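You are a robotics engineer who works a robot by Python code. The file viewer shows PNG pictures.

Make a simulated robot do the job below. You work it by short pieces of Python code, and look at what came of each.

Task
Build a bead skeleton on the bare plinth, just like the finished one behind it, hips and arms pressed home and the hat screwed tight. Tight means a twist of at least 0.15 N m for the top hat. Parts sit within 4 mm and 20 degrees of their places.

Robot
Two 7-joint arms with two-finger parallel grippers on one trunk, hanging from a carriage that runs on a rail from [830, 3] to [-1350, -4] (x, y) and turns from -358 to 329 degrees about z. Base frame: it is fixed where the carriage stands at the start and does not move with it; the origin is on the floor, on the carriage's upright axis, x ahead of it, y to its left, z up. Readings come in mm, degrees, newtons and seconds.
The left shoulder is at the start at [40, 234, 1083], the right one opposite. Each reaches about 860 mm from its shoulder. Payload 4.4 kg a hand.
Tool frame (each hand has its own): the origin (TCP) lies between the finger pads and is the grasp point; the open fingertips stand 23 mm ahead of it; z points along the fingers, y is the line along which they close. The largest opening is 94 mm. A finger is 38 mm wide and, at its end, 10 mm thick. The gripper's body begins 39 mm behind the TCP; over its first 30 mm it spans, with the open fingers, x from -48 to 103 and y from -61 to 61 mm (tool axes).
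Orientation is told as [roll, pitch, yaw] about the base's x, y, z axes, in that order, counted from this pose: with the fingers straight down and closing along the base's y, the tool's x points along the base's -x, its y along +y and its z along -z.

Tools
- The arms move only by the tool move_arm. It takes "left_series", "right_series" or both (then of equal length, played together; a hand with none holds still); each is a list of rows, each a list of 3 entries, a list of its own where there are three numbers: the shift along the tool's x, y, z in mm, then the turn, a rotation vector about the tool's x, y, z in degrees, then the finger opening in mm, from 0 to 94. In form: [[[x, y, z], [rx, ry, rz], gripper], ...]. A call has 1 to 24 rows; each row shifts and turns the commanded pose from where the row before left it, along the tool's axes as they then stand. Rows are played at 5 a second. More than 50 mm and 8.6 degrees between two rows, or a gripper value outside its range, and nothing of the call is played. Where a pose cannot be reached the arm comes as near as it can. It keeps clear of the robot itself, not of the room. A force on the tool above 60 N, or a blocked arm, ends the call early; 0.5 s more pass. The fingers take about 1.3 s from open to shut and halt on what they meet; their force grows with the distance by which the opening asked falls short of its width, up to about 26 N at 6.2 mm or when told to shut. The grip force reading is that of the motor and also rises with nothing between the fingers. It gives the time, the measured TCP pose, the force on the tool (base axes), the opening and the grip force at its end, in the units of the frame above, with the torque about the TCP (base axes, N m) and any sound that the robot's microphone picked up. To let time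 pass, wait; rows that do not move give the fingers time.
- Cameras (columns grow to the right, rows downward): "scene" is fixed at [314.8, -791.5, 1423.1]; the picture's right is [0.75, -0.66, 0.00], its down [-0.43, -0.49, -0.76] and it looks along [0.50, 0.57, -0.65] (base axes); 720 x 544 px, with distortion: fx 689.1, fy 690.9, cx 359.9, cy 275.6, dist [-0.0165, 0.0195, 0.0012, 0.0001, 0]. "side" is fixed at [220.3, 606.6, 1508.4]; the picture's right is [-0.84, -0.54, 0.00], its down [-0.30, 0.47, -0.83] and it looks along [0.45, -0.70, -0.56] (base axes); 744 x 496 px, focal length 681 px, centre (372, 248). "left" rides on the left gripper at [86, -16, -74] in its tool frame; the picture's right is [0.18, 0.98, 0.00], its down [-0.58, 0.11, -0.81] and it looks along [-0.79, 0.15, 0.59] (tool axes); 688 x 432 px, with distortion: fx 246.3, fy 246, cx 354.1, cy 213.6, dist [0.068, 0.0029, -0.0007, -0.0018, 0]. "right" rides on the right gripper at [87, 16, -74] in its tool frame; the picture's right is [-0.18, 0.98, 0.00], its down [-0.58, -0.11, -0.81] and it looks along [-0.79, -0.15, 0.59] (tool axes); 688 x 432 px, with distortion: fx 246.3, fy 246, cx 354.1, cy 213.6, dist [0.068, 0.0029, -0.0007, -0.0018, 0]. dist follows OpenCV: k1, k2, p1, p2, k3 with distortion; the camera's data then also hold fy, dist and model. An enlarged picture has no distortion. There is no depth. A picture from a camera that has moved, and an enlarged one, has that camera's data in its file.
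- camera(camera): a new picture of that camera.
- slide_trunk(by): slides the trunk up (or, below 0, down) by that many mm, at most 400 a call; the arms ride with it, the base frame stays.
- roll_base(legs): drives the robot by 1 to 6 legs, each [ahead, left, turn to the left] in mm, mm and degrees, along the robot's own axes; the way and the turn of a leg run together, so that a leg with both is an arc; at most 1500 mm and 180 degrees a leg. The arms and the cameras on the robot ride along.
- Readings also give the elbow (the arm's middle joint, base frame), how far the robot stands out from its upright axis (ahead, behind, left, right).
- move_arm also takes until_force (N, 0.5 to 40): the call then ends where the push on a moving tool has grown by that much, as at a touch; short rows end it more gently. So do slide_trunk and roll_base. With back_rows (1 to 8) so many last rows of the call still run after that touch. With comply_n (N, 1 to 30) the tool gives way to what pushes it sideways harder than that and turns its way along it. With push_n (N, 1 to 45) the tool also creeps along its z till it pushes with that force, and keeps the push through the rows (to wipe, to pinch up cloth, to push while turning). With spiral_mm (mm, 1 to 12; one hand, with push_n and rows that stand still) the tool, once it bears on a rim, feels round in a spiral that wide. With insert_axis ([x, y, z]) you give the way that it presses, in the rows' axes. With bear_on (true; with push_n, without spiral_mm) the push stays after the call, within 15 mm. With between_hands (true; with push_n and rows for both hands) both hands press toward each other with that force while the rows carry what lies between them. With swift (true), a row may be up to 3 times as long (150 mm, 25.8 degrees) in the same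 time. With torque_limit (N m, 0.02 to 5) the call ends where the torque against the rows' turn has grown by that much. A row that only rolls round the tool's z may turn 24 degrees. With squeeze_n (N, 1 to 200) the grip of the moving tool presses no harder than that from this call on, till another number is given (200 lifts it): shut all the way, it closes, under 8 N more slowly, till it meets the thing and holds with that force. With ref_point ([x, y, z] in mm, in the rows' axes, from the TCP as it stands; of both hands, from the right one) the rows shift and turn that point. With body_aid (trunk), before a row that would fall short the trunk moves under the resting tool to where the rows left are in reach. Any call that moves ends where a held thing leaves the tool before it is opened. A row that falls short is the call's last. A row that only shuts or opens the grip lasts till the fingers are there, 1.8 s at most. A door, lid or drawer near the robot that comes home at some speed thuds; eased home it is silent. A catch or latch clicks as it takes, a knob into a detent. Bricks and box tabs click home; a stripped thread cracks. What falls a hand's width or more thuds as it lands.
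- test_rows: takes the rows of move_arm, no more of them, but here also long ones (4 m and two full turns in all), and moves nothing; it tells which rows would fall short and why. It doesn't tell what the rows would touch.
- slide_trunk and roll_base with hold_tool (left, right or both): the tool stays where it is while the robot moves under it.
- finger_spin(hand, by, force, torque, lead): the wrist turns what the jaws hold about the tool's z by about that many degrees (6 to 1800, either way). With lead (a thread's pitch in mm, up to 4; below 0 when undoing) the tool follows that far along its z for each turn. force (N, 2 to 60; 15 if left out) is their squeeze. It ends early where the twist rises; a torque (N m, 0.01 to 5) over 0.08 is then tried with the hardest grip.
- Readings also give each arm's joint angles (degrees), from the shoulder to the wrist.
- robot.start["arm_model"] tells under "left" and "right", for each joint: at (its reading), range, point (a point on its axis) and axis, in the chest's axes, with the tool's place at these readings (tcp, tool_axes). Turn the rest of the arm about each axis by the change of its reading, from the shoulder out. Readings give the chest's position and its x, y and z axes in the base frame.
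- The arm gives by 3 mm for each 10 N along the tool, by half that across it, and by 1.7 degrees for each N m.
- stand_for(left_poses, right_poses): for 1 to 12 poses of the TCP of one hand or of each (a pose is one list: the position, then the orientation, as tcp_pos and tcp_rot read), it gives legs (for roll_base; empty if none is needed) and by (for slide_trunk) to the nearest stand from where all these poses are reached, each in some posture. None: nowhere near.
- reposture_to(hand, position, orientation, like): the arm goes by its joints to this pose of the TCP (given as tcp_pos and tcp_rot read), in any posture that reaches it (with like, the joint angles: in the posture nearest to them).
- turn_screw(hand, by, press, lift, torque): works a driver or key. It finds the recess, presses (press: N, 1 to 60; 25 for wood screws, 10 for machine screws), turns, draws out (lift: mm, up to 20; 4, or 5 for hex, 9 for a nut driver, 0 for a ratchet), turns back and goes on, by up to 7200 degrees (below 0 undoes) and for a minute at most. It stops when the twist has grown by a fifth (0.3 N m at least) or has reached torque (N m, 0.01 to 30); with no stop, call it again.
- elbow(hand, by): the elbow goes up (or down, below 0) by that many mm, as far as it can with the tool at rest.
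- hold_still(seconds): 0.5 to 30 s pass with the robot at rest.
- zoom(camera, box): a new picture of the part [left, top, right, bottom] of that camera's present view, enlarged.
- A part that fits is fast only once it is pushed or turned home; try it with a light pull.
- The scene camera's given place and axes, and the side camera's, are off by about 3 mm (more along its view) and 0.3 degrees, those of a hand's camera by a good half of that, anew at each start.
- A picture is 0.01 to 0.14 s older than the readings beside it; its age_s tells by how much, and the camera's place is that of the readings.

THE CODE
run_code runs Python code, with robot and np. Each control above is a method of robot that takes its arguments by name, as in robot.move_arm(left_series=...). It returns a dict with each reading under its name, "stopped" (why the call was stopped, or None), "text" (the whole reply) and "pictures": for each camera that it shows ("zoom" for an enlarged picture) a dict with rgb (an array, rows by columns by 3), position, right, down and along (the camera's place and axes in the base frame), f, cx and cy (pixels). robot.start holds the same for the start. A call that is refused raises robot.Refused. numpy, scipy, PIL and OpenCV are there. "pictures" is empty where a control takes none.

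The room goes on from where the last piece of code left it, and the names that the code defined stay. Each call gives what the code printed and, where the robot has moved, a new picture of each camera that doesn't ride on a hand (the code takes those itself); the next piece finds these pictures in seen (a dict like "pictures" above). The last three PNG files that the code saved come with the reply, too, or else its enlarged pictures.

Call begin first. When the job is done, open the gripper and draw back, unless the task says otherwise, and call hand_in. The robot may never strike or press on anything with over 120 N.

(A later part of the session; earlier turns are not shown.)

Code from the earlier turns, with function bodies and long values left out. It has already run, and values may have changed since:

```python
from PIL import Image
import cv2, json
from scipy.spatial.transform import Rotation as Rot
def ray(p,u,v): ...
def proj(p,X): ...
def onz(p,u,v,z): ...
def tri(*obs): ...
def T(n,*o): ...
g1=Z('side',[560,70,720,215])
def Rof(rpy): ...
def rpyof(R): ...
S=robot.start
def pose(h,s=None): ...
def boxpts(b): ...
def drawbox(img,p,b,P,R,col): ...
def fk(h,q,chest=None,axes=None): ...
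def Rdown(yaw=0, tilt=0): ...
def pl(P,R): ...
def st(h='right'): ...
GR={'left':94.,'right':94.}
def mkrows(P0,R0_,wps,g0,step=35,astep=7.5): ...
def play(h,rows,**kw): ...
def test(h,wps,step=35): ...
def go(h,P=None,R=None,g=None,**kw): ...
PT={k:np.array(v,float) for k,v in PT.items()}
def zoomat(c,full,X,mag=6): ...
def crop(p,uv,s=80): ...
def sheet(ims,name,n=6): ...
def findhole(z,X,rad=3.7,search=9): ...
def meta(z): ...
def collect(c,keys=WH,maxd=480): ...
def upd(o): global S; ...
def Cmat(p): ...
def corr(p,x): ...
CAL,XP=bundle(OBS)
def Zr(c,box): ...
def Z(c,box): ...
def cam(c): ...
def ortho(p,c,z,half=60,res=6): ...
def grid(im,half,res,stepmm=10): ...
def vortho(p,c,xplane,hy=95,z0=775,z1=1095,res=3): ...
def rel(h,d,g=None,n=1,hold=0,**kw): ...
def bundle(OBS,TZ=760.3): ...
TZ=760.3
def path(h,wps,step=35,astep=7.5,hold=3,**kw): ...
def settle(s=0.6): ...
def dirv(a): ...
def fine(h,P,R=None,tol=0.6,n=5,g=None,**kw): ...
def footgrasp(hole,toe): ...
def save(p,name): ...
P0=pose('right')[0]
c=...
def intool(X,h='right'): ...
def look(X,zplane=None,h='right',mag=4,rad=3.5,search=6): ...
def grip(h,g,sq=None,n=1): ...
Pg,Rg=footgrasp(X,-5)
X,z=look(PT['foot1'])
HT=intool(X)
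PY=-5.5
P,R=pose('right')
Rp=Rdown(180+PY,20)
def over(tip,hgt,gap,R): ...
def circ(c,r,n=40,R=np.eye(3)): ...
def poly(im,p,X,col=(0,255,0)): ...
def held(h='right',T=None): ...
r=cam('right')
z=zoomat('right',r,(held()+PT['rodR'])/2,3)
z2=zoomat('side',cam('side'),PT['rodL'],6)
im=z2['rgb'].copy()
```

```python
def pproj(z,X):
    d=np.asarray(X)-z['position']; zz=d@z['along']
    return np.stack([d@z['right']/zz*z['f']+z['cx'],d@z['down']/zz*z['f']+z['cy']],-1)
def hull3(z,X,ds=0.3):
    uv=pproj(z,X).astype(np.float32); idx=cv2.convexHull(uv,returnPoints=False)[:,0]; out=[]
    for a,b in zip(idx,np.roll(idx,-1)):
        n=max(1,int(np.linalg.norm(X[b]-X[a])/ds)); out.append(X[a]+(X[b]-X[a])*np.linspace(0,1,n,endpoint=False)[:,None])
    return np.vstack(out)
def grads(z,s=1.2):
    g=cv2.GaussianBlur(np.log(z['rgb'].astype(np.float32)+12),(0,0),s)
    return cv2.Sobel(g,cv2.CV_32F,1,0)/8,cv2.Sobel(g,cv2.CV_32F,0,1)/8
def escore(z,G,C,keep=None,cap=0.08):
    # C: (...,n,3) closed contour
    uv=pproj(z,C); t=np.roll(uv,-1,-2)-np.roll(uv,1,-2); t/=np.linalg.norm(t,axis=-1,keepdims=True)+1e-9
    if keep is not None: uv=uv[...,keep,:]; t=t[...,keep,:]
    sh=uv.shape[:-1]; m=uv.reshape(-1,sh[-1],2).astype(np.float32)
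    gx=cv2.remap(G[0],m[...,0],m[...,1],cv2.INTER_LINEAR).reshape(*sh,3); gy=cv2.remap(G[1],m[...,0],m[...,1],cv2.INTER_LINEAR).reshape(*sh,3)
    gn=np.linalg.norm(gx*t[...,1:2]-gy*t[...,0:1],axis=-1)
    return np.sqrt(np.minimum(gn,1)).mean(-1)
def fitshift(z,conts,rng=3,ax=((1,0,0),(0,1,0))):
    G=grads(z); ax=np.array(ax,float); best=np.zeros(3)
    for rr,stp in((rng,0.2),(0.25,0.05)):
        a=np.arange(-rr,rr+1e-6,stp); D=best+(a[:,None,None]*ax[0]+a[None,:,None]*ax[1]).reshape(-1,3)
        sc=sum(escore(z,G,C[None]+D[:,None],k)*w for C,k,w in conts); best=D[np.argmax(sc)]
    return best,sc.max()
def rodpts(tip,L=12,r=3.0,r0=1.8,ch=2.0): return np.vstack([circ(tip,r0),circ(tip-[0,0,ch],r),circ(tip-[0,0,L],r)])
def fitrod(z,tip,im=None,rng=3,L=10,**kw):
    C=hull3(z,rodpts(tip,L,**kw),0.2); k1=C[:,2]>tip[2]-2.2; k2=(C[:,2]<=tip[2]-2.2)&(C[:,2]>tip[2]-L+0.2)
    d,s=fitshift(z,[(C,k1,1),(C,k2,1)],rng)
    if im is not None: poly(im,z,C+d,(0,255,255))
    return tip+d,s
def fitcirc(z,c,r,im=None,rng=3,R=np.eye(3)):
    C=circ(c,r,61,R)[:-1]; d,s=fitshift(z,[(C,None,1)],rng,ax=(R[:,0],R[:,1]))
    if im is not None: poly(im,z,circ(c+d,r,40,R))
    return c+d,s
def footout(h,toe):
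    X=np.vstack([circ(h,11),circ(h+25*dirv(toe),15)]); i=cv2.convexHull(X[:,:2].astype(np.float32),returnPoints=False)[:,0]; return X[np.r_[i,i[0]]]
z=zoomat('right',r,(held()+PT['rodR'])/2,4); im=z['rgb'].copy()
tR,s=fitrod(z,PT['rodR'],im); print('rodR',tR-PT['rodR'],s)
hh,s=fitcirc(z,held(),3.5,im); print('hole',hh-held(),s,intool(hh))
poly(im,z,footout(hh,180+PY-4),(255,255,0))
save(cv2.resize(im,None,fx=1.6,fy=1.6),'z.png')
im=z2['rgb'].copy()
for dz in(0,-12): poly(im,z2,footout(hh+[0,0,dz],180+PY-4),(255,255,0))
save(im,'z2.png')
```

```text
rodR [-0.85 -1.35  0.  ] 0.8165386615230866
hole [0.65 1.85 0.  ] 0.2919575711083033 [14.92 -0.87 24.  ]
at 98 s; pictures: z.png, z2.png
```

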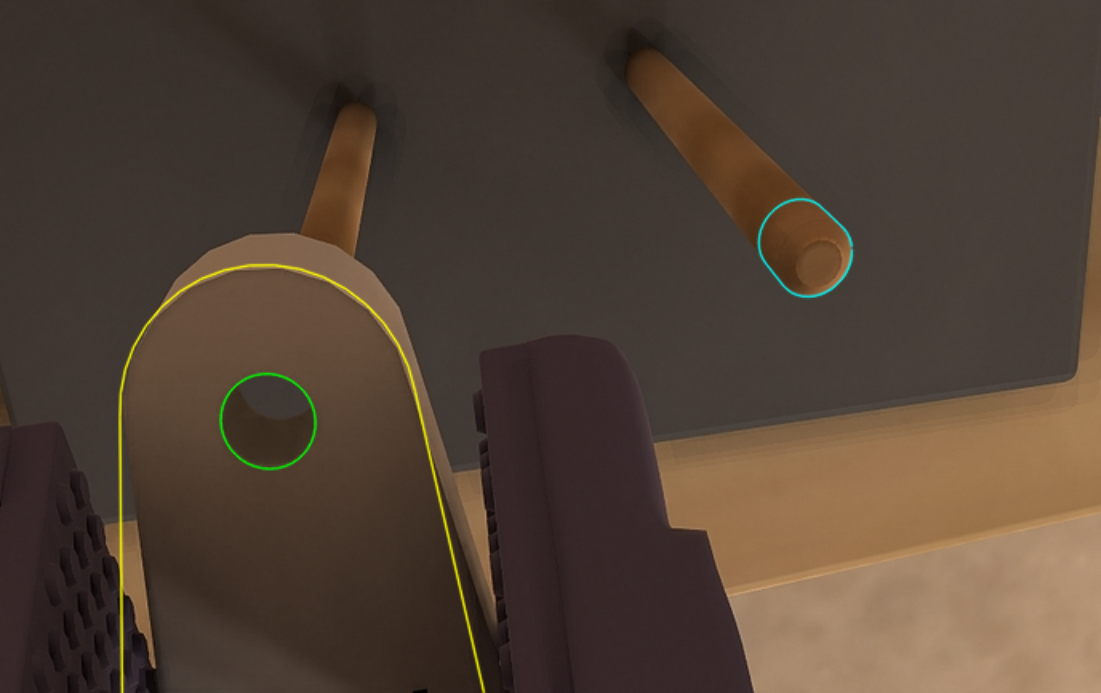

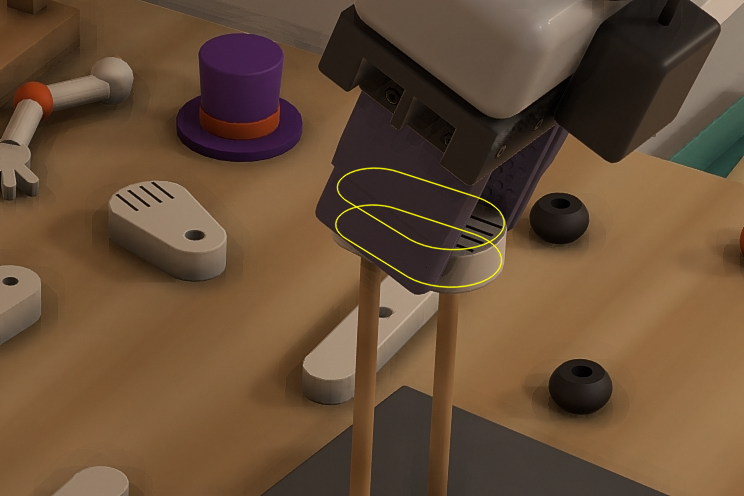

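```python
P,R=pose('right'); g=S['right_finger_gap']/2
im=z2['rgb'].copy()
drawbox(im,z2,([-19,19],[-g-10,-g],[0,23]),P,R,(0,255,0))
drawbox(im,z2,([-25,25],[-47.5,47.5],[-57,-39]),P,R,(0,255,255))
poly(im,z2,hull3(z2,rodpts(PT['rodL'],60)),(255,0,0))
for dz in(0,-12): poly(im,z2,footout(hh+[0,0,dz],180+PY+2),(255,255,0))
save(cv2.resize(im[80:380,270:620],None,fx=3,fy=3,interpolation=cv2.INTER_CUBIC),'z2.png')
z=zoomat('right',r,hh+14*dirv(175),3); im=z['rgb'].copy()
for dz in(0,-12): poly(im,z,footout(hh+[0,0,dz],180+PY+2),(255,255,0))
poly(im,z,circ(hh,3.5)); poly(im,z,circ(hh-[0,0,12],3.5),(255,0,0))
save(cv2.resize(im[:,180:520],None,fx=2.2,fy=2.2,interpolation=cv2.INTER_CUBIC),'z.png')
```

```text
at 98 s; pictures: z2.png, z.png
```

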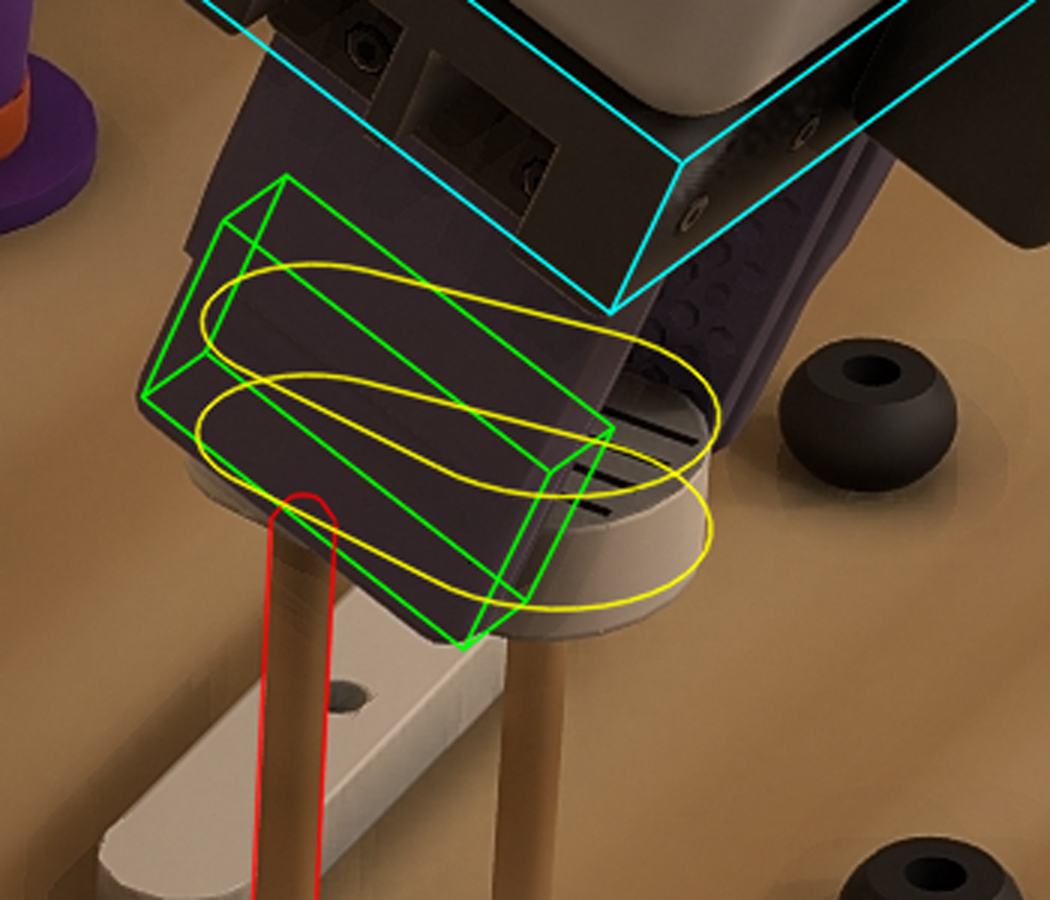

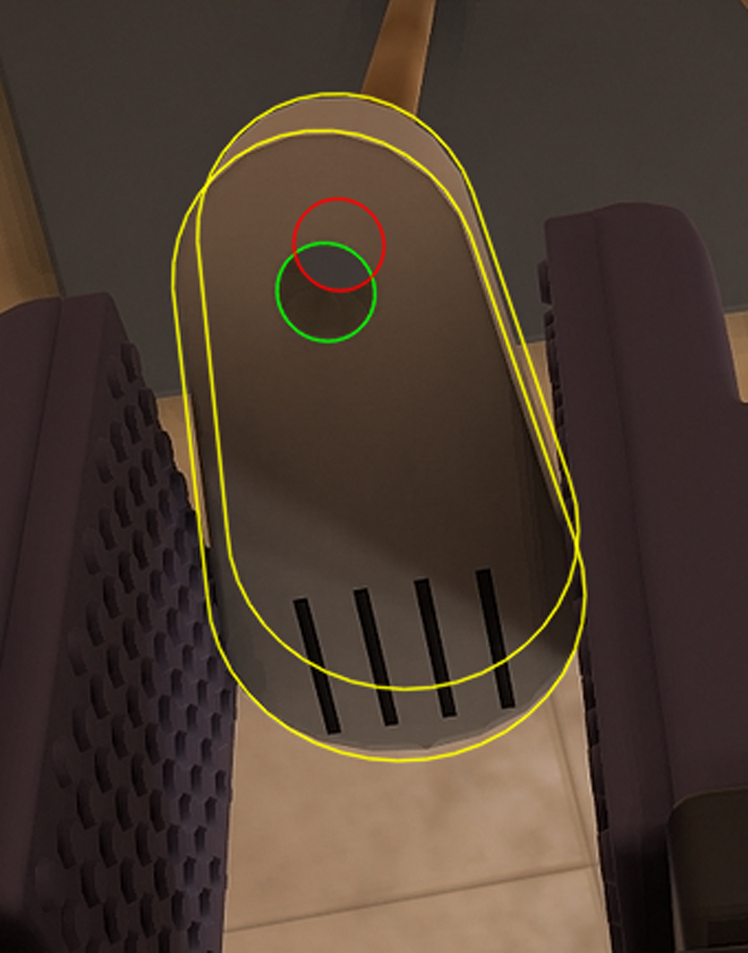

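```python
o_,d_=np.array(z['position']),hh-z['position']; hh2=o_+d_*(hh[2]-2.7-o_[2])/d_[2]; HT=intool(hh2); print(HT)
def measure(target,ref,rad=3.5,show=True,h='right',rng=3,**kw):
    global HT
    r=cam(h); c=held(h)
    z=zoomat(h,r,(c+ref)/2,4); im=z['rgb'].copy()
    t,s1=fitrod(z,ref,im,rng,**kw); hh,s2=fitcirc(z,c,rad,im,2); HT=intool(hh,h)
    e=(target+t-ref-hh); 
    print('ref off',(t-ref)[:2],'hole shift',(hh-c)[:2],'scores %.2f %.2f'%(s1,s2),'ERR',e)
    if show: save(im,'z.png')
    return e
def servo(target,ref,tol=0.45,n=6,h='right',**kw):
    for i in range(n):
        e=measure(target,ref,h=h,**kw)
        if np.linalg.norm(e[:2])<tol: return e
        k=0.9 if np.linalg.norm(e[:2])>1.5 else 0.7
        rel(h,[k*e[0],k*e[1],0],hold=2)
    return measure(target,ref,h=h,**kw)
e=servo(PT['rodL'],PT['rodR']); st()
if np.linalg.norm(e[:2])<0.8:
    rel('right',[0,0,e[2]+12-10],n=8,until_force=3); st()
    e=measure(PT['rodL'],PT['rodR'])
```

```text
[13.27 -1.25 26.27]
ref off [-0.85 -1.35] hole shift [0.1 0. ] scores 0.83 0.31 ERR [  0.58  -1.56 -16.89]
ref off [-0.6  0.3] hole shift [-0.15  0.75] scores 0.82 0.35 ERR [  0.18   0.04 -16.19]
right t 99.1 P [654.4, -250.3, 943.8] rot [0.0, 20.1, 174.8] F [0.1, -0.6, 0.8] T [0.0, 0.01, -0.01] gap 29.2 gf 14.8 q [108.1, 59.5, -125.2, 141.5, 59.0, -70.7, -86.7] el [521.8, -545.8, 1206.7] stop None
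right t 101.1 P [654.1, -251.0, 929.3] rot [-0.1, 20.0, 174.8] F [-0.2, 0.6, 0.0] T [0.02, -0.02, 0.03] gap 29.2 gf 15.1 q [105.8, 59.1, -125.8, 140.8, 56.3, -69.9, -85.8] el [526.1, -540.2, 1200.9] stop None
ref off [1.05 0.1 ] hole shift [2.1 0. ] scores 0.85 0.59 ERR [ 0.06  0.5  -1.66]
at 101 s; pictures: scene, side, z.png
```

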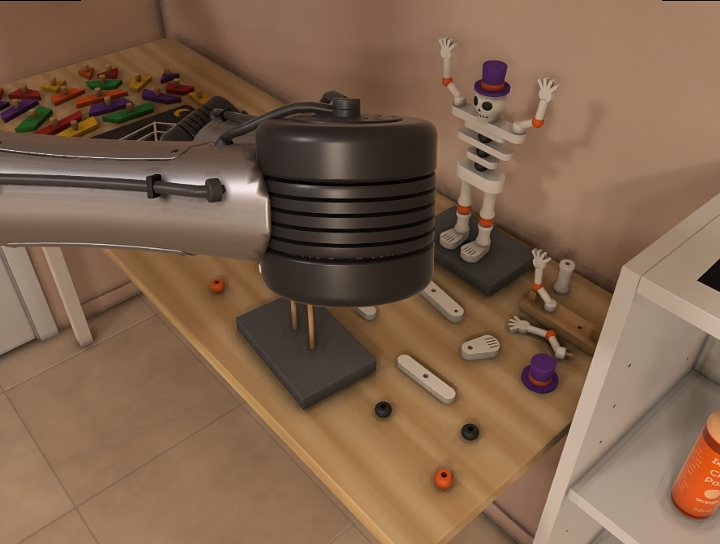

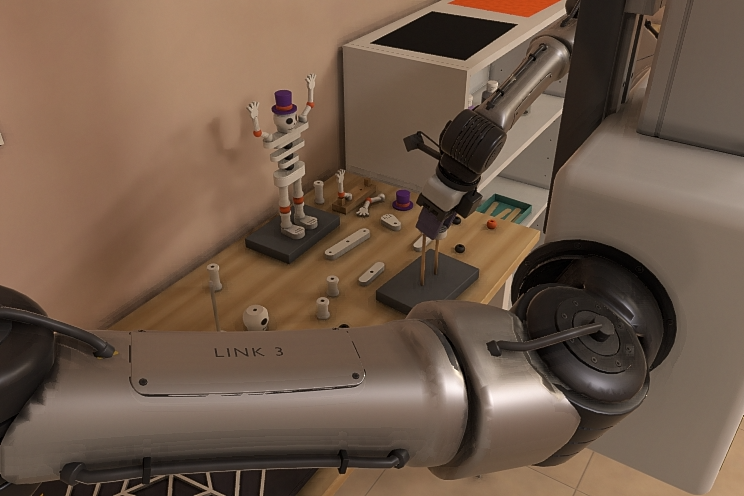

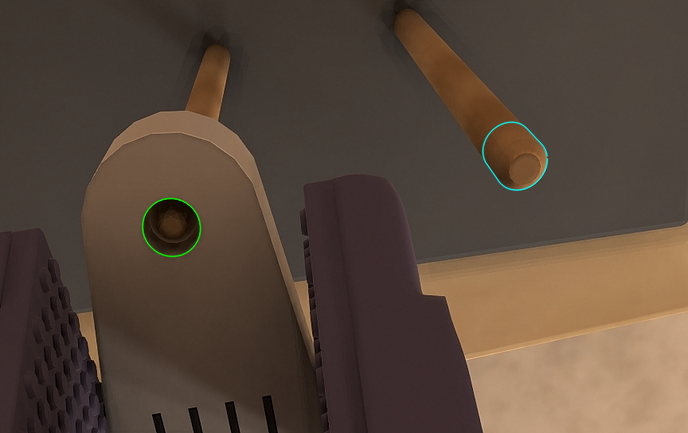

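```python
for dz in (30,35,33):
    o=rel('right',[0,0,-dz],n=8,until_force=3.5); st()
    if o['stopped']: break
r=cam('right'); save(r,'r.png'); z2=zoomat('side',cam('side'),[675,-265,830],4); save(z2,'z2.png'); print(held())
```

```text
right t 103.1 P [654.8, -250.4, 899.5] rot [-0.1, 20.1, 174.8] F [-0.8, 0.2, 0.3] T [0.0, -0.03, -0.02] gap 29.2 gf 14.3 q [97.9, 59.1, -123.4, 139.0, 50.6, -70.1, -85.2] el [529.2, -542.4, 1173.7] stop None
right t 105.2 P [653.5, -250.6, 864.5] rot [-0.1, 20.1, 174.8] F [0.6, -0.5, -0.5] T [0.01, 0.0, -0.03] gap 29.2 gf 14.4 q [92.7, 57.7, -124.6, 136.5, 44.7, -68.2, -83.1] el [535.5, -536.2, 1152.2] stop None
  >> stopped in row 7 (right hand): the force on the tool changed by as much as was asked; the commanded pose now lies on the row's line, as far along as the tool got
STOPPED stopped in row 7 (right hand): the force on the tool changed by as much as was asked; the commanded pose now lies on the row's line, as far along as the tool got
right t 107.0 P [654.2, -249.9, 845.3] rot [0.0, 20.0, 174.9] F [0.2, -0.7, -1.0] T [0.01, 0.02, 0.0] gap 29.1 gf 14.4 q [90.1, 56.9, -125.0, 134.8, 42.0, -67.1, -82.2] el [539.8, -531.5, 1141.8] stop stopped in row 7 (right hand): the force on the tool changed by as much as was asked; the commanded pose now lies on the row's line, as far along as the tool got
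[ 677.73 -249.81  825.16]
at 107 s; pictures: scene, side, r.png, z2.png
```

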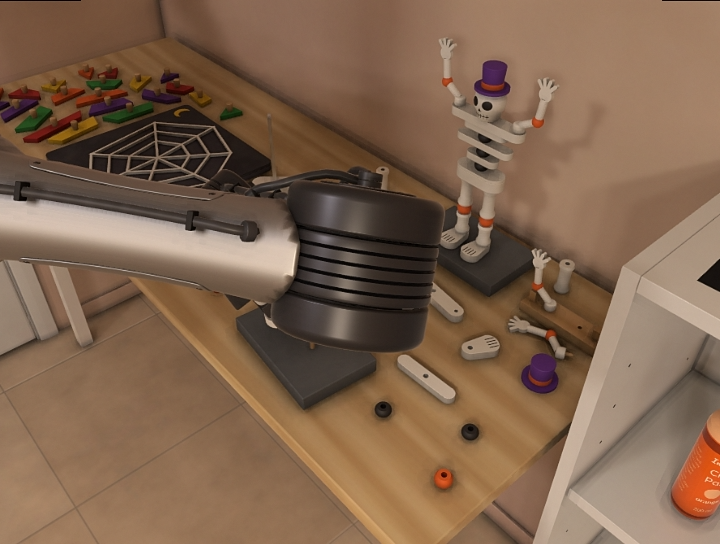

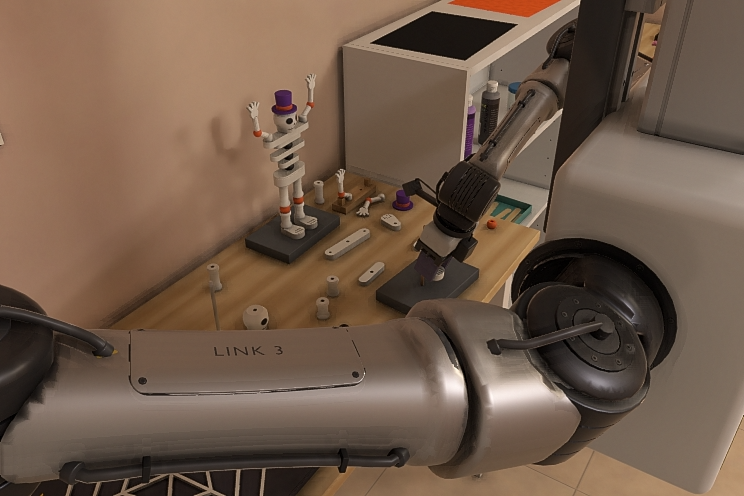

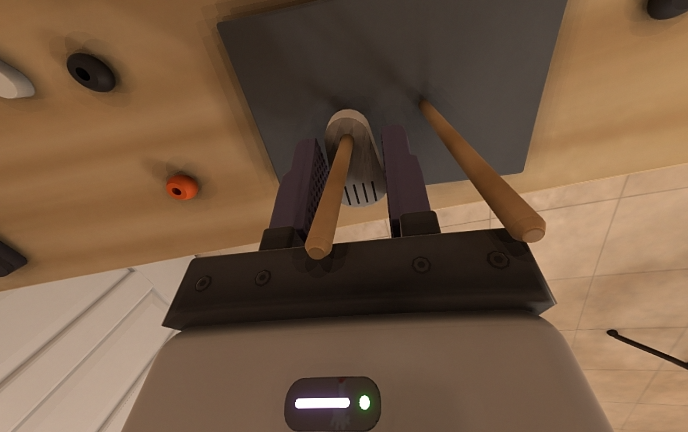

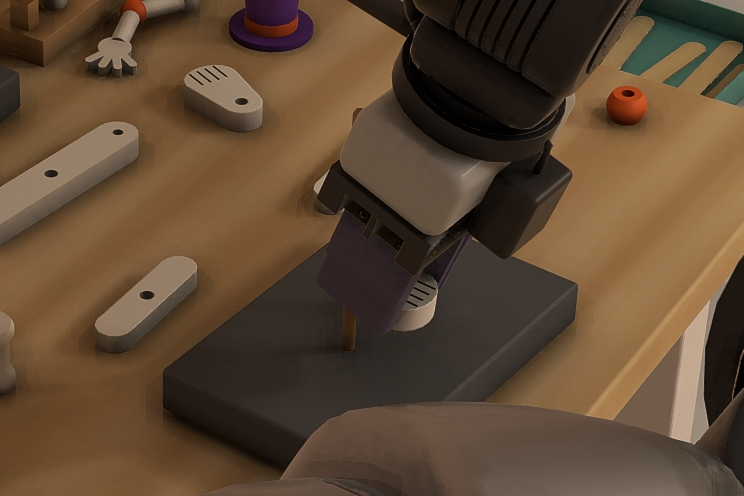

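```python
o=rel('right',[0,0,-18],n=9,until_force=4); st(); print(held())
r=cam('right'); save(r,'r.png')
```

```text
>> stopped in row 4 (right hand): the force on the tool changed by as much as was asked; the commanded pose now lies on the row's line, as far along as the tool got
STOPPED stopped in row 4 (right hand): the force on the tool changed by as much as was asked; the commanded pose now lies on the row's line, as far along as the tool got
right t 108.3 P [654.0, -250.7, 841.9] rot [0.0, 20.0, 174.9] F [0.2, 0.2, -0.3] T [-0.03, 0.04, -0.01] gap 29.1 gf 14.9 q [89.7, 56.8, -125.0, 134.6, 41.7, -67.0, -82.1] el [537.4, -532.4, 1141.4] stop stopped in row 4 (right hand): the force on the tool changed by as much as was asked; the commanded pose now lies on the row's line, as far along as the tool got
[ 677.53 -250.61  821.76]
at 108 s; pictures: scene, side, r.png
```

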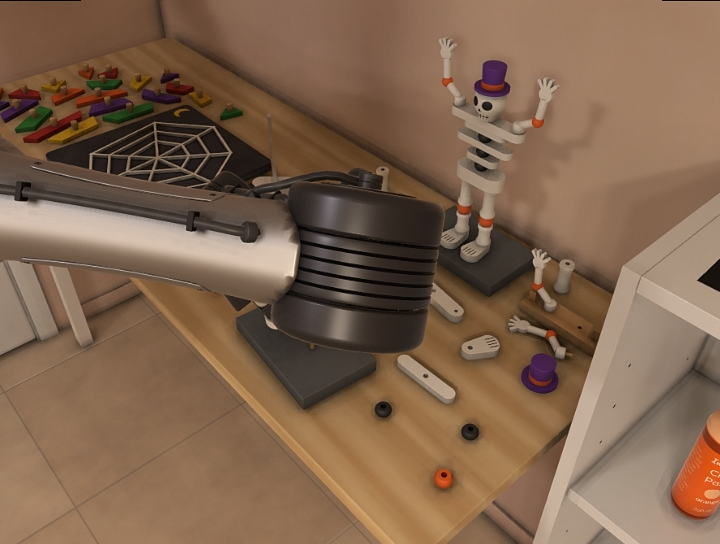

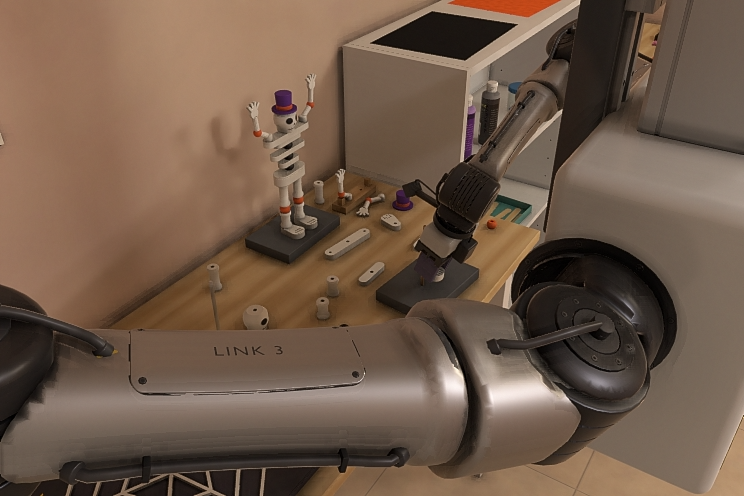

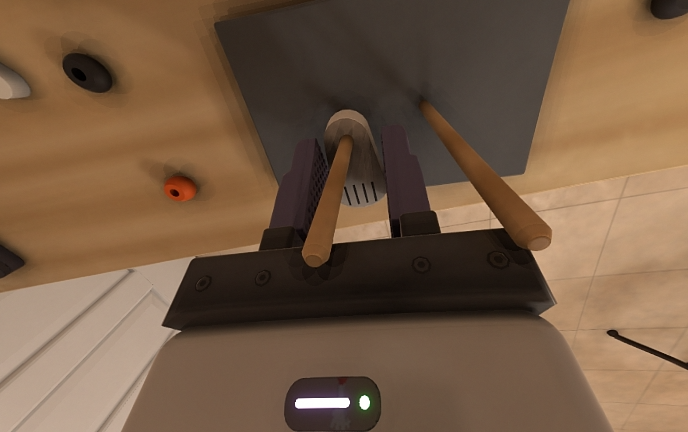

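```python
for i in range(7):
    rel('right',[0,0,-2],hold=3); F=np.array(S['right_wrist_force']); print(held(),F,S['right_torque'],S['chest position'])
    if np.linalg.norm(F)>4: break
r=cam('right'); save(r,'r.png')
```

```text
[ 677.97 -250.    822.6 ] [-0.9 -0.1  3. ] [-0.04, 0.02, 0.0] [271.2, 0.1, 1160.3]
[ 678.03 -251.6   822.66] [-0.2  0.   4.9] [-0.03, 0.07, -0.02] [271.2, 0.1, 1160.3]
at 110 s; pictures: scene, side, r.png
```

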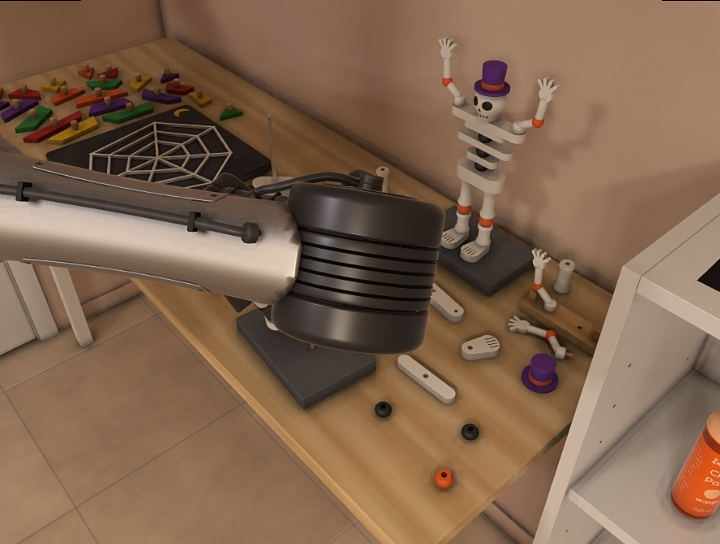

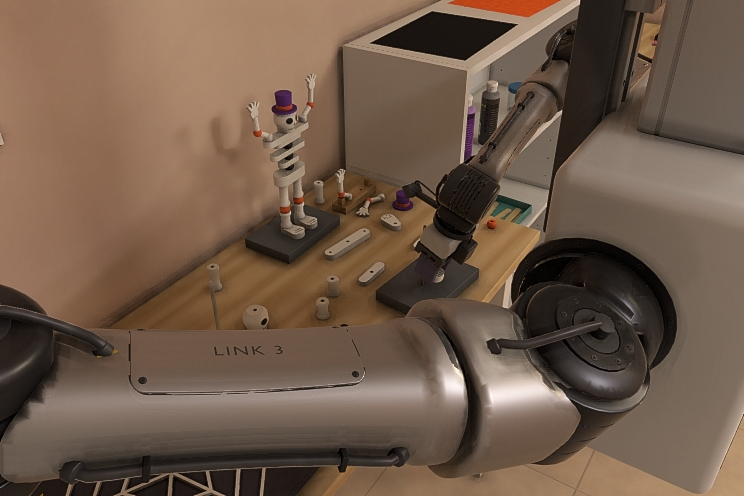

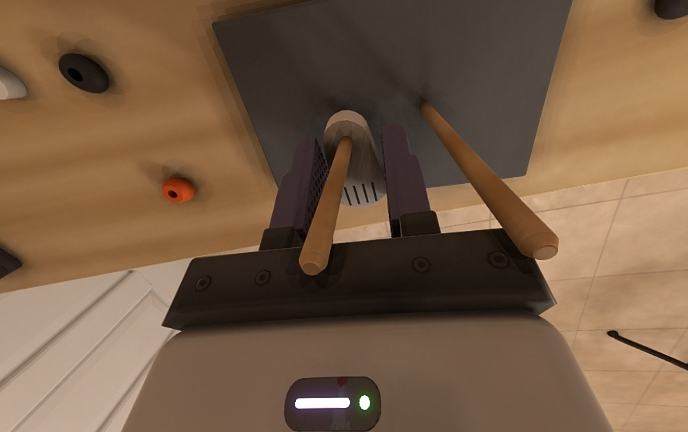

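```python
rel('right',[0,0,3.5],n=2,hold=3); print(held(),S['right_wrist_force'],S['right_torque'])
grip('right',40,None,4); st()
r=cam('right'); save(r,'r.png'); z2=zoomat('side',cam('side'),[675,-265,810],6); save(z2,'z2.png')
```

```text
[ 677.   -250.55  824.04] [1.3, -1.1, -0.4] [-0.02, -0.03, -0.03]
right t 112.5 P [653.4, -250.6, 844.1] rot [-0.1, 20.2, 174.7] F [-0.3, -0.1, -0.4] T [0.03, -0.01, 0.01] gap 40.4 gf 0.0 q [89.6, 56.8, -124.9, 134.7, 41.5, -67.2, -82.0] el [536.3, -530.8, 1143.8] stop None
at 113 s; pictures: scene, side, r.png, z2.png
```

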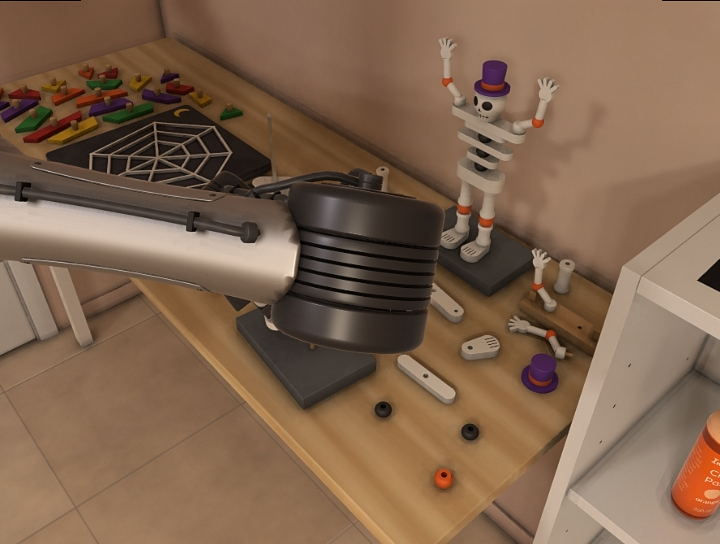

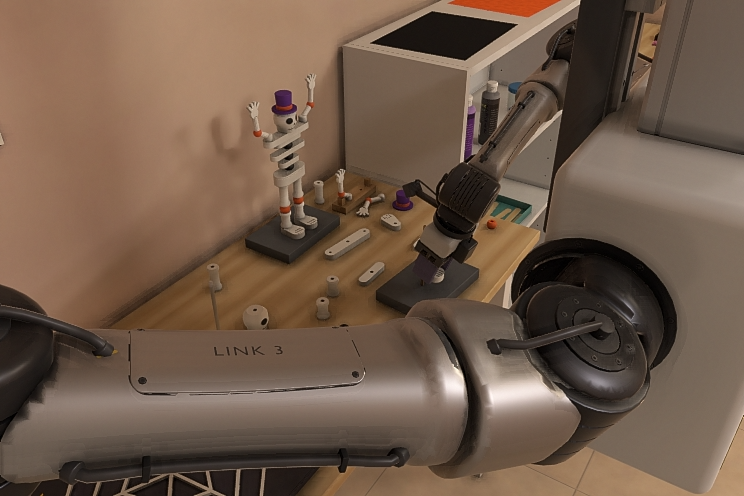

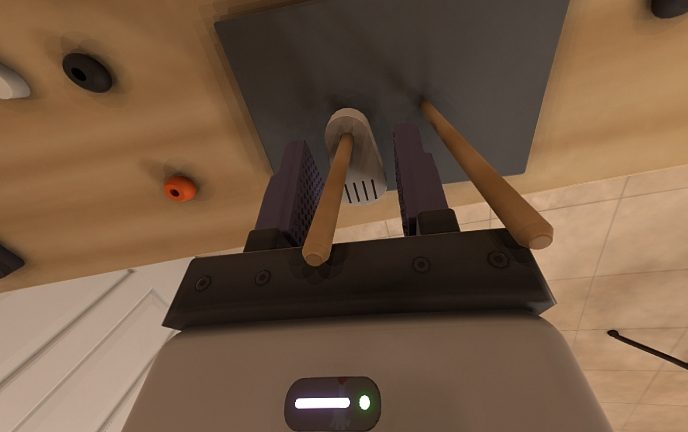

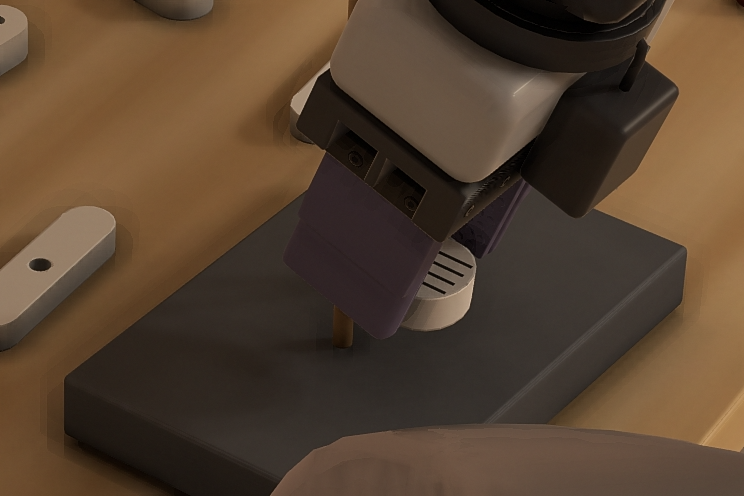

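```python
P,R=pose('right')
fs=cam('side'); zs=zoomat('side',fs,P+R@np.array([60,8,-80]),6); im=zs['rgb'].copy()
for y,col in((0,(0,255,0)),(16,(255,0,0))):
    for zz in(-100,-90,-80,-70,-60): poly(im,zs,P+np.array([[30,y,zz],[110,y,zz]])@R.T,col)
    for xx in(30,50,70,90,110): poly(im,zs,P+np.array([[xx,y,-100],[xx,y,-60]])@R.T,col)
save(im,'z2.png')
# start picture of the same hand from two sides
P0,R0s=pose('right',robot.start); g1c=corr(g1,CAL['side'])
for n,(u_,v_) in dict(root_top=(655,241),root_bot=(635,272),mid_bot=(720,322),end_bot=(780,355),cam_low=(805,430),cam_far=(912,395),cam_top=(885,320)).items():
    o_,d_=ray(g1c,u_/1.5,v_/1.5); o_=R0s.T@(o_-P0); d_=R0s.T@d_
    print(n,[np.round(o_+d_*(y-o_[1])/d_[1]) for y in(0,8,16)])
```

```text
root_top [array([  37.,    0., -100.]), array([  38.,    8., -103.]), array([  40.,   16., -107.])]
root_bot [array([ 34.,   0., -90.]), array([ 35.,   8., -93.]), array([ 36.,  16., -97.])]
mid_bot [array([ 59.,   0., -81.]), array([ 60.,   8., -84.]), array([ 61.,  16., -87.])]
end_bot [array([ 77.,   0., -75.]), array([ 78.,   8., -78.]), array([ 79.,  16., -82.])]
cam_low [array([ 89.,   0., -55.]), array([ 90.,   8., -58.]), array([ 90.,  16., -62.])]
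cam_far [array([113.,   0., -72.]), array([114.,   8., -75.]), array([114.,  16., -79.])]
cam_top [array([101.,   0., -92.]), array([102.,   8., -95.]), array([102.,  16., -98.])]
at 113 s; pictures: z2.png
```

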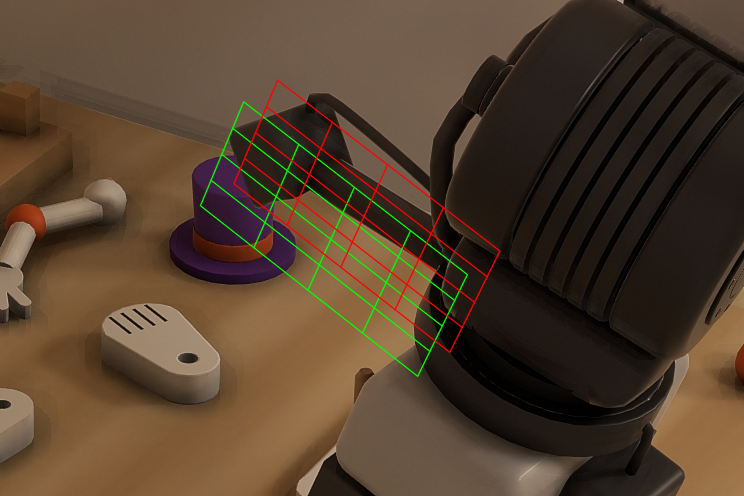

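```python
def footmodel(C,toe,pitch):
    # C hole centre (mid height); pitch>0 toe down
    Rf=Rot.from_euler('z',toe,degrees=True).as_matrix()@Rot.from_euler('y',pitch,degrees=True).as_matrix()
    o=footout(np.zeros(3),0)
    return [(o+[0,0,dz])@Rf.T+C for dz in(6,-6)]+[np.array([[24.5,y,6],[37.3,y,6]])@Rf.T+C for y in(-7.5,-2.5,2.5,7.5)]
z2=zoomat('side',fs,[660,-252,815],6); r=cam('right'); z=zoomat('right',r,[662,-250,822],3)
ims=[]
for zc,pt in((817,0),(817,5),(815.5,5)):
    im=z2['rgb'].copy(); im2=z['rgb'].copy()
    for X in footmodel(np.array([*PT['rodL'][:2],zc]),176.5,pt): poly(im,z2,X,(255,255,0)); poly(im2,z,X,(255,255,0))
    ims+=[cv2.resize(im[170:330,330:490],None,fx=2.7,fy=2.7,interpolation=cv2.INTER_CUBIC)]; ims+=[im2[:,130:562]]
sheet(ims[::2]+ims[1::2],'s.png',3)
```

```text
at 113 s; pictures: s.png
```

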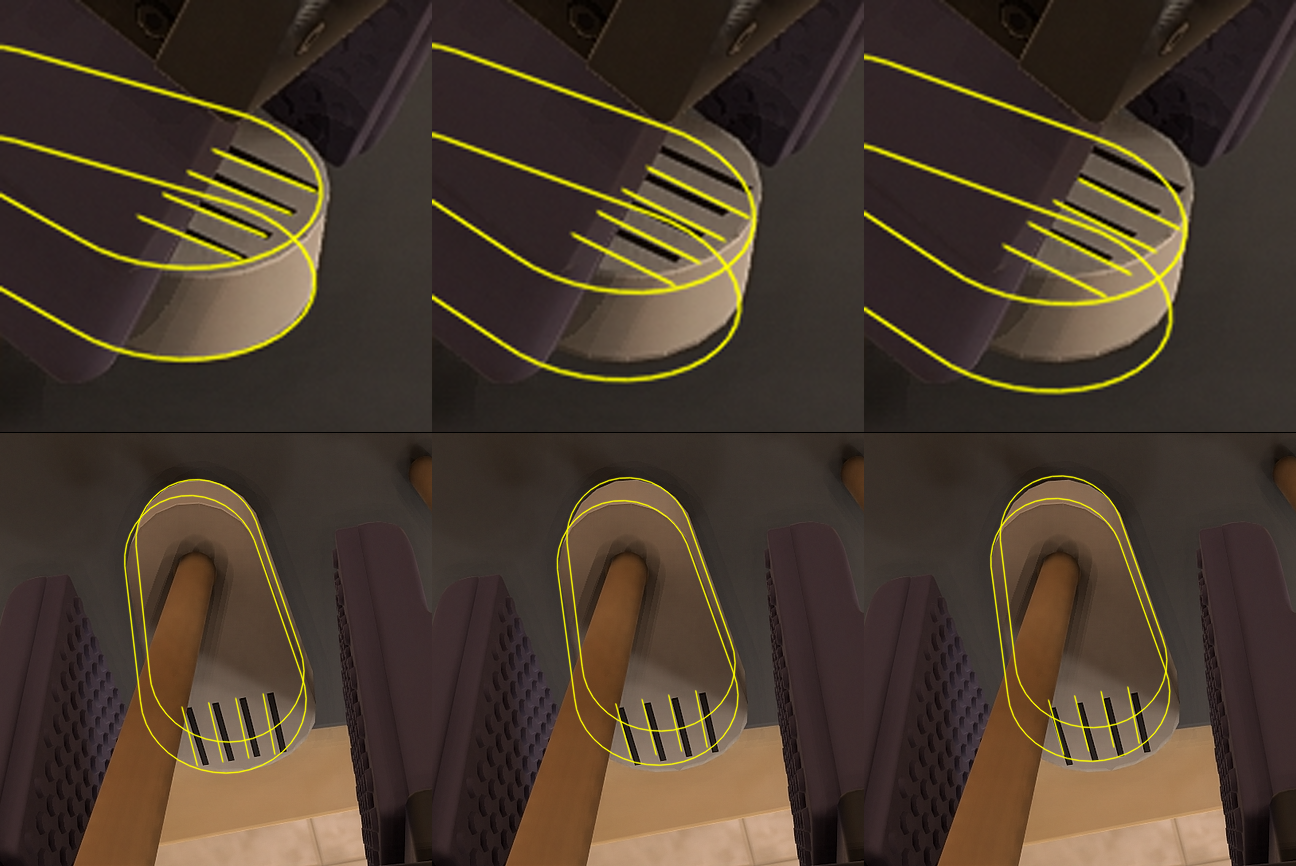

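```python
C=np.array([*PT['rodL'][:2],819.3]); HC=np.array([12.2,0,28])
R1=Rdown(175.5,25); go('right',C-R1@HC,R1,step=3,astep=2); print(held(T=HC)-C); st()
grip('right',0,200,3); st()
HC=intool(C); print(HC)
P,R=pose('right'); R2=R@Rot.from_euler('y',-4.8,degrees=True).as_matrix()
go('right',C-R2@HC,R2,step=2,astep=1.2); st()
for i in range(16):
    rel('right',[0,0,-2.5],hold=2); F=np.array(S['right_wrist_force']); print(held(T=HC),F,S['right_torque'])
    if np.linalg.norm(F)>4: break
r=cam('right'); save(r,'r.png'); z2=zoomat('side',cam('side'),[675,-265,810],6); save(z2,'z2.png')
```

```text
[-0.27  1.11 -0.48]
right t 113.8 P [653.7, -247.5, 839.2] rot [-0.1, 24.6, 175.1] F [0.2, -0.1, 0.0] T [0.0, -0.01, -0.03] gap 40.4 gf 0.0 q [87.3, 56.5, -125.0, 135.6, 33.9, -68.9, -78.6] el [540.3, -528.9, 1133.4] stop None
right t 115.0 P [653.4, -247.5, 839.1] rot [-0.1, 24.6, 175.4] F [-1.5, 0.5, 0.3] T [0.01, 0.04, 0.02] gap 29.0 gf 26.0 q [87.4, 56.6, -125.0, 135.6, 34.0, -68.7, -78.9] el [538.8, -528.9, 1130.1] stop None
[13.04  1.18 27.74]
pos err [-2.27 -1.34  0.39]
right t 116.7 P [657.4, -246.3, 840.6] rot [-0.1, 19.7, 175.4] F [-1.4, 1.2, 0.5] T [0.05, 0.02, 0.02] gap 29.0 gf 25.8 q [89.3, 56.3, -124.7, 133.9, 42.1, -66.6, -82.9] el [542.7, -528.5, 1141.1] stop None
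[ 678.21 -250.67  817.41] [-0.6  2.7  1.2] [0.07, 0.02, 0.08]
[ 677.31 -250.07  816.41] [-2.1  2.3  2.5] [0.06, 0.05, 0.03]
[ 678.81 -249.27  813.31] [-2.9  1.4  6.9] [0.02, 0.11, 0.0]
at 119 s; pictures: scene, side, r.png, z2.png
```

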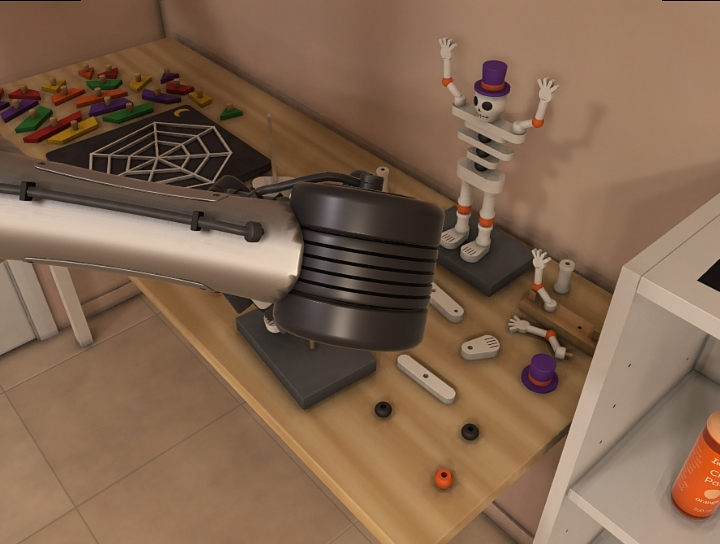

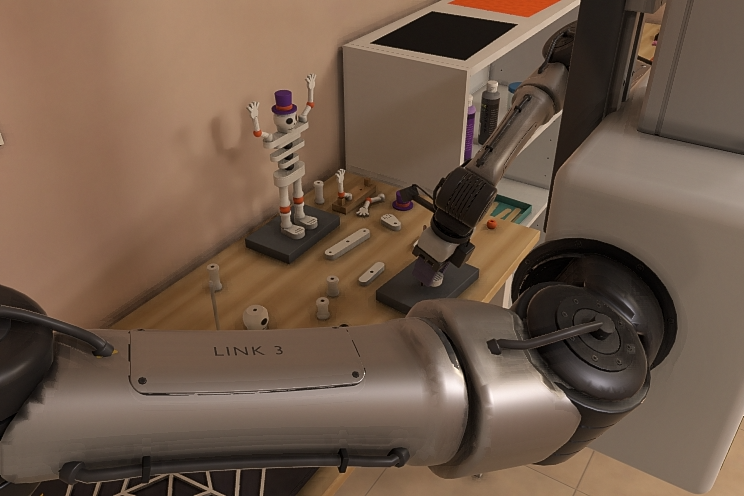

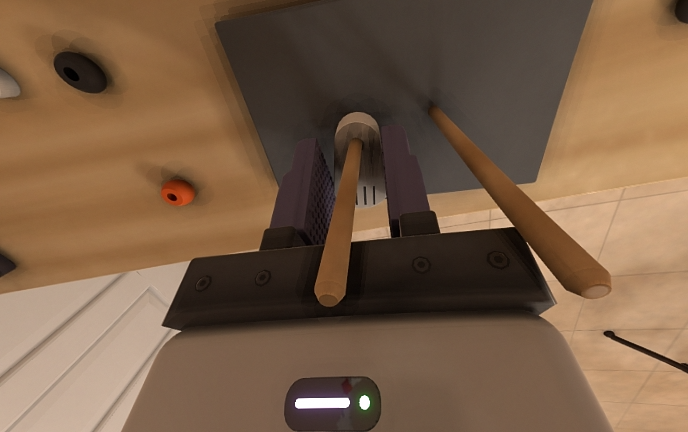

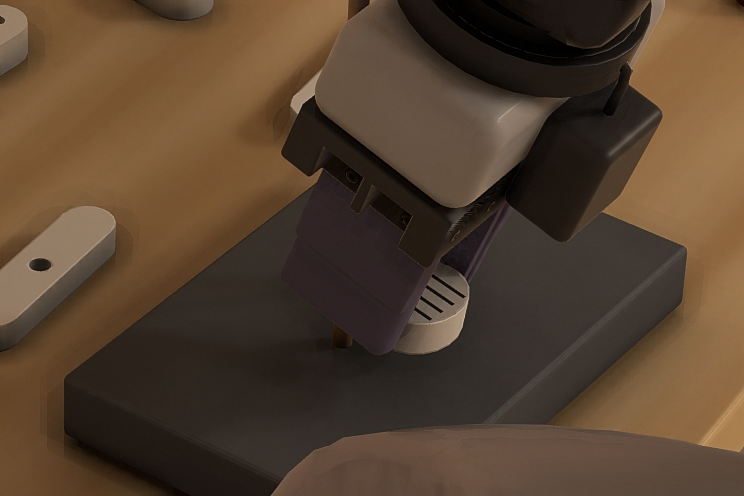

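```python
def turnabout(h,T,axis,ang,n=1,hold=2,**kw):
    g=float(GR[h]); rv=np.array(axis,float)*ang/n; dR=Rot.from_rotvec(rv,degrees=True).as_matrix()
    return play(h,[[(np.array(T)-dR@np.array(T)).tolist(),rv.tolist(),g]]*n+[[[0,0,0],[0,0,0],g]]*hold,**kw)
rel('right',[-1,0.5,1.5],hold=3); print(S['right_wrist_force'],S['right_torque'])
turnabout('right',HC,[0,1,0],-1.5,hold=3); F=np.array(S['right_wrist_force']); print(F,S['right_torque'])
for i in range(16):
    lat=np.where(np.abs(F[:2])>0.8,F[:2]*0.25,0)
    rel('right',[lat[0],lat[1],-2.5 if F[2]<3 else 0],hold=4); F=np.array(S['right_wrist_force']); print(held(T=HC),F,S['right_torque'])
    if F[2]>5: break
r=cam('right'); save(r,'r.png'); z2=zoomat('side',cam('side'),[675,-265,810],6); save(z2,'z2.png')
```

```text
[-1.1, 2.1, 2.4] [0.08, 0.11, 0.05]
[0.  2.  2.1] [0.02, 0.02, 0.0]
[ 678.08 -249.99  812.99] [0.2 0.2 3.9] [0.0, 0.07, -0.01]
[ 678.11 -250.04  812.53] [0.4 0.6 3. ] [0.03, 0.09, 0.01]
[ 677.81 -249.74  812.73] [0.  1.2 3.4] [0.0, 0.09, 0.01]
[ 677.77 -249.66  812.36] [0.8 2.5 4.4] [0.05, 0.05, 0.01]
[ 678.48 -249.97  810.29] [-0.2  0.8  2.2] [0.06, 0.03, 0.03]
[ 677.77 -249.01  808.49] [-0.4  0.5  6.7] [0.0, 0.05, -0.01]
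at 127 s; pictures: scene, side, r.png, z2.png
```

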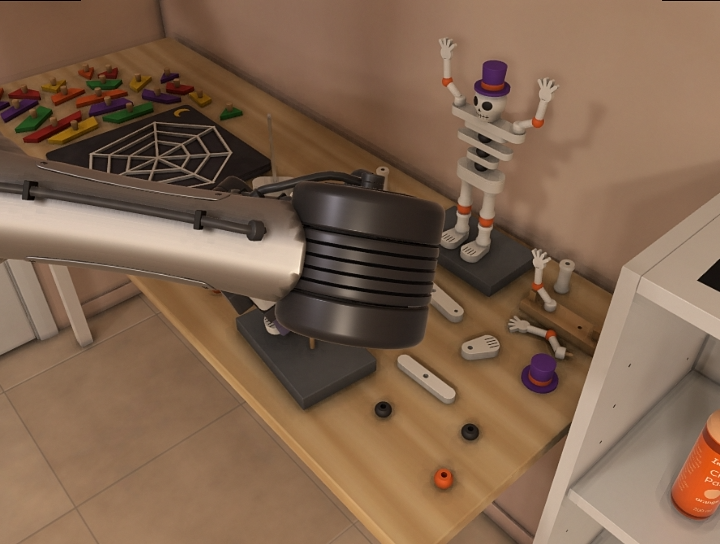

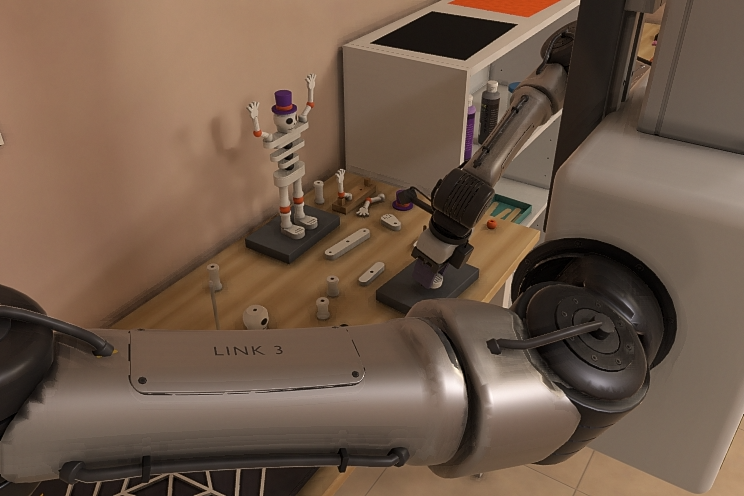

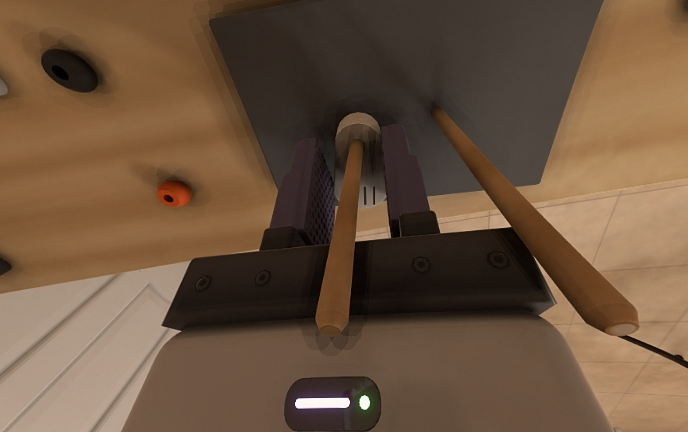

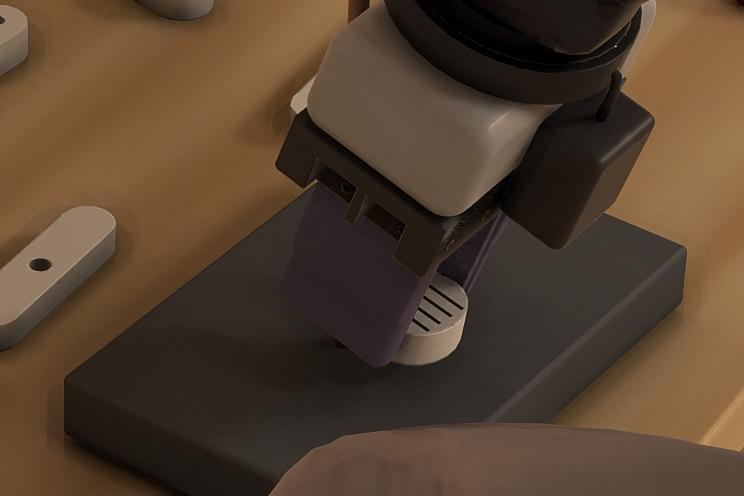

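```python
rel('right',[0,0,2],hold=2)
P,R=pose('right'); turnabout('right',HC,R.T@np.array([0,0,1.]),5,n=3,hold=2); st()
grip('right',42,None,3)
P,R=pose('right'); path('right',[(P+[-12,0,10],R,None),(P+[-25,0,70],R,None),([640,-250,985],R,None)],step=15)
path('right',[([740,-190,985],Rdown(135,15),None)]); st()
z2=zoomat('side',cam('side'),[675,-265,810],6); save(z2,'z2.png'); save(cam('right'),'r.png')
```

```text
right t 129.1 P [656.5, -248.3, 832.3] rot [-0.1, 19.0, 179.6] F [-0.4, 1.4, -0.4] T [0.05, -0.38, -0.31] gap 28.8 gf 26.3 q [87.9, 56.8, -124.4, 132.8, 41.8, -64.3, -87.9] el [540.1, -533.4, 1133.2] stop None
pos err [-2.5  0.1 -1.9]
pos err [1.3 1.3 1. ]
right t 135.8 P [738.7, -191.3, 984.0] rot [-0.3, 15.0, 134.8] F [-0.6, 0.8, -0.6] T [-0.02, -0.04, 0.03] gap 41.8 gf 0.0 q [102.5, 42.0, -109.7, 120.7, 79.5, -83.8, -55.6] el [602.1, -456.4, 1220.2] stop None
at 136 s; pictures: scene, side, z2.png, r.png
```

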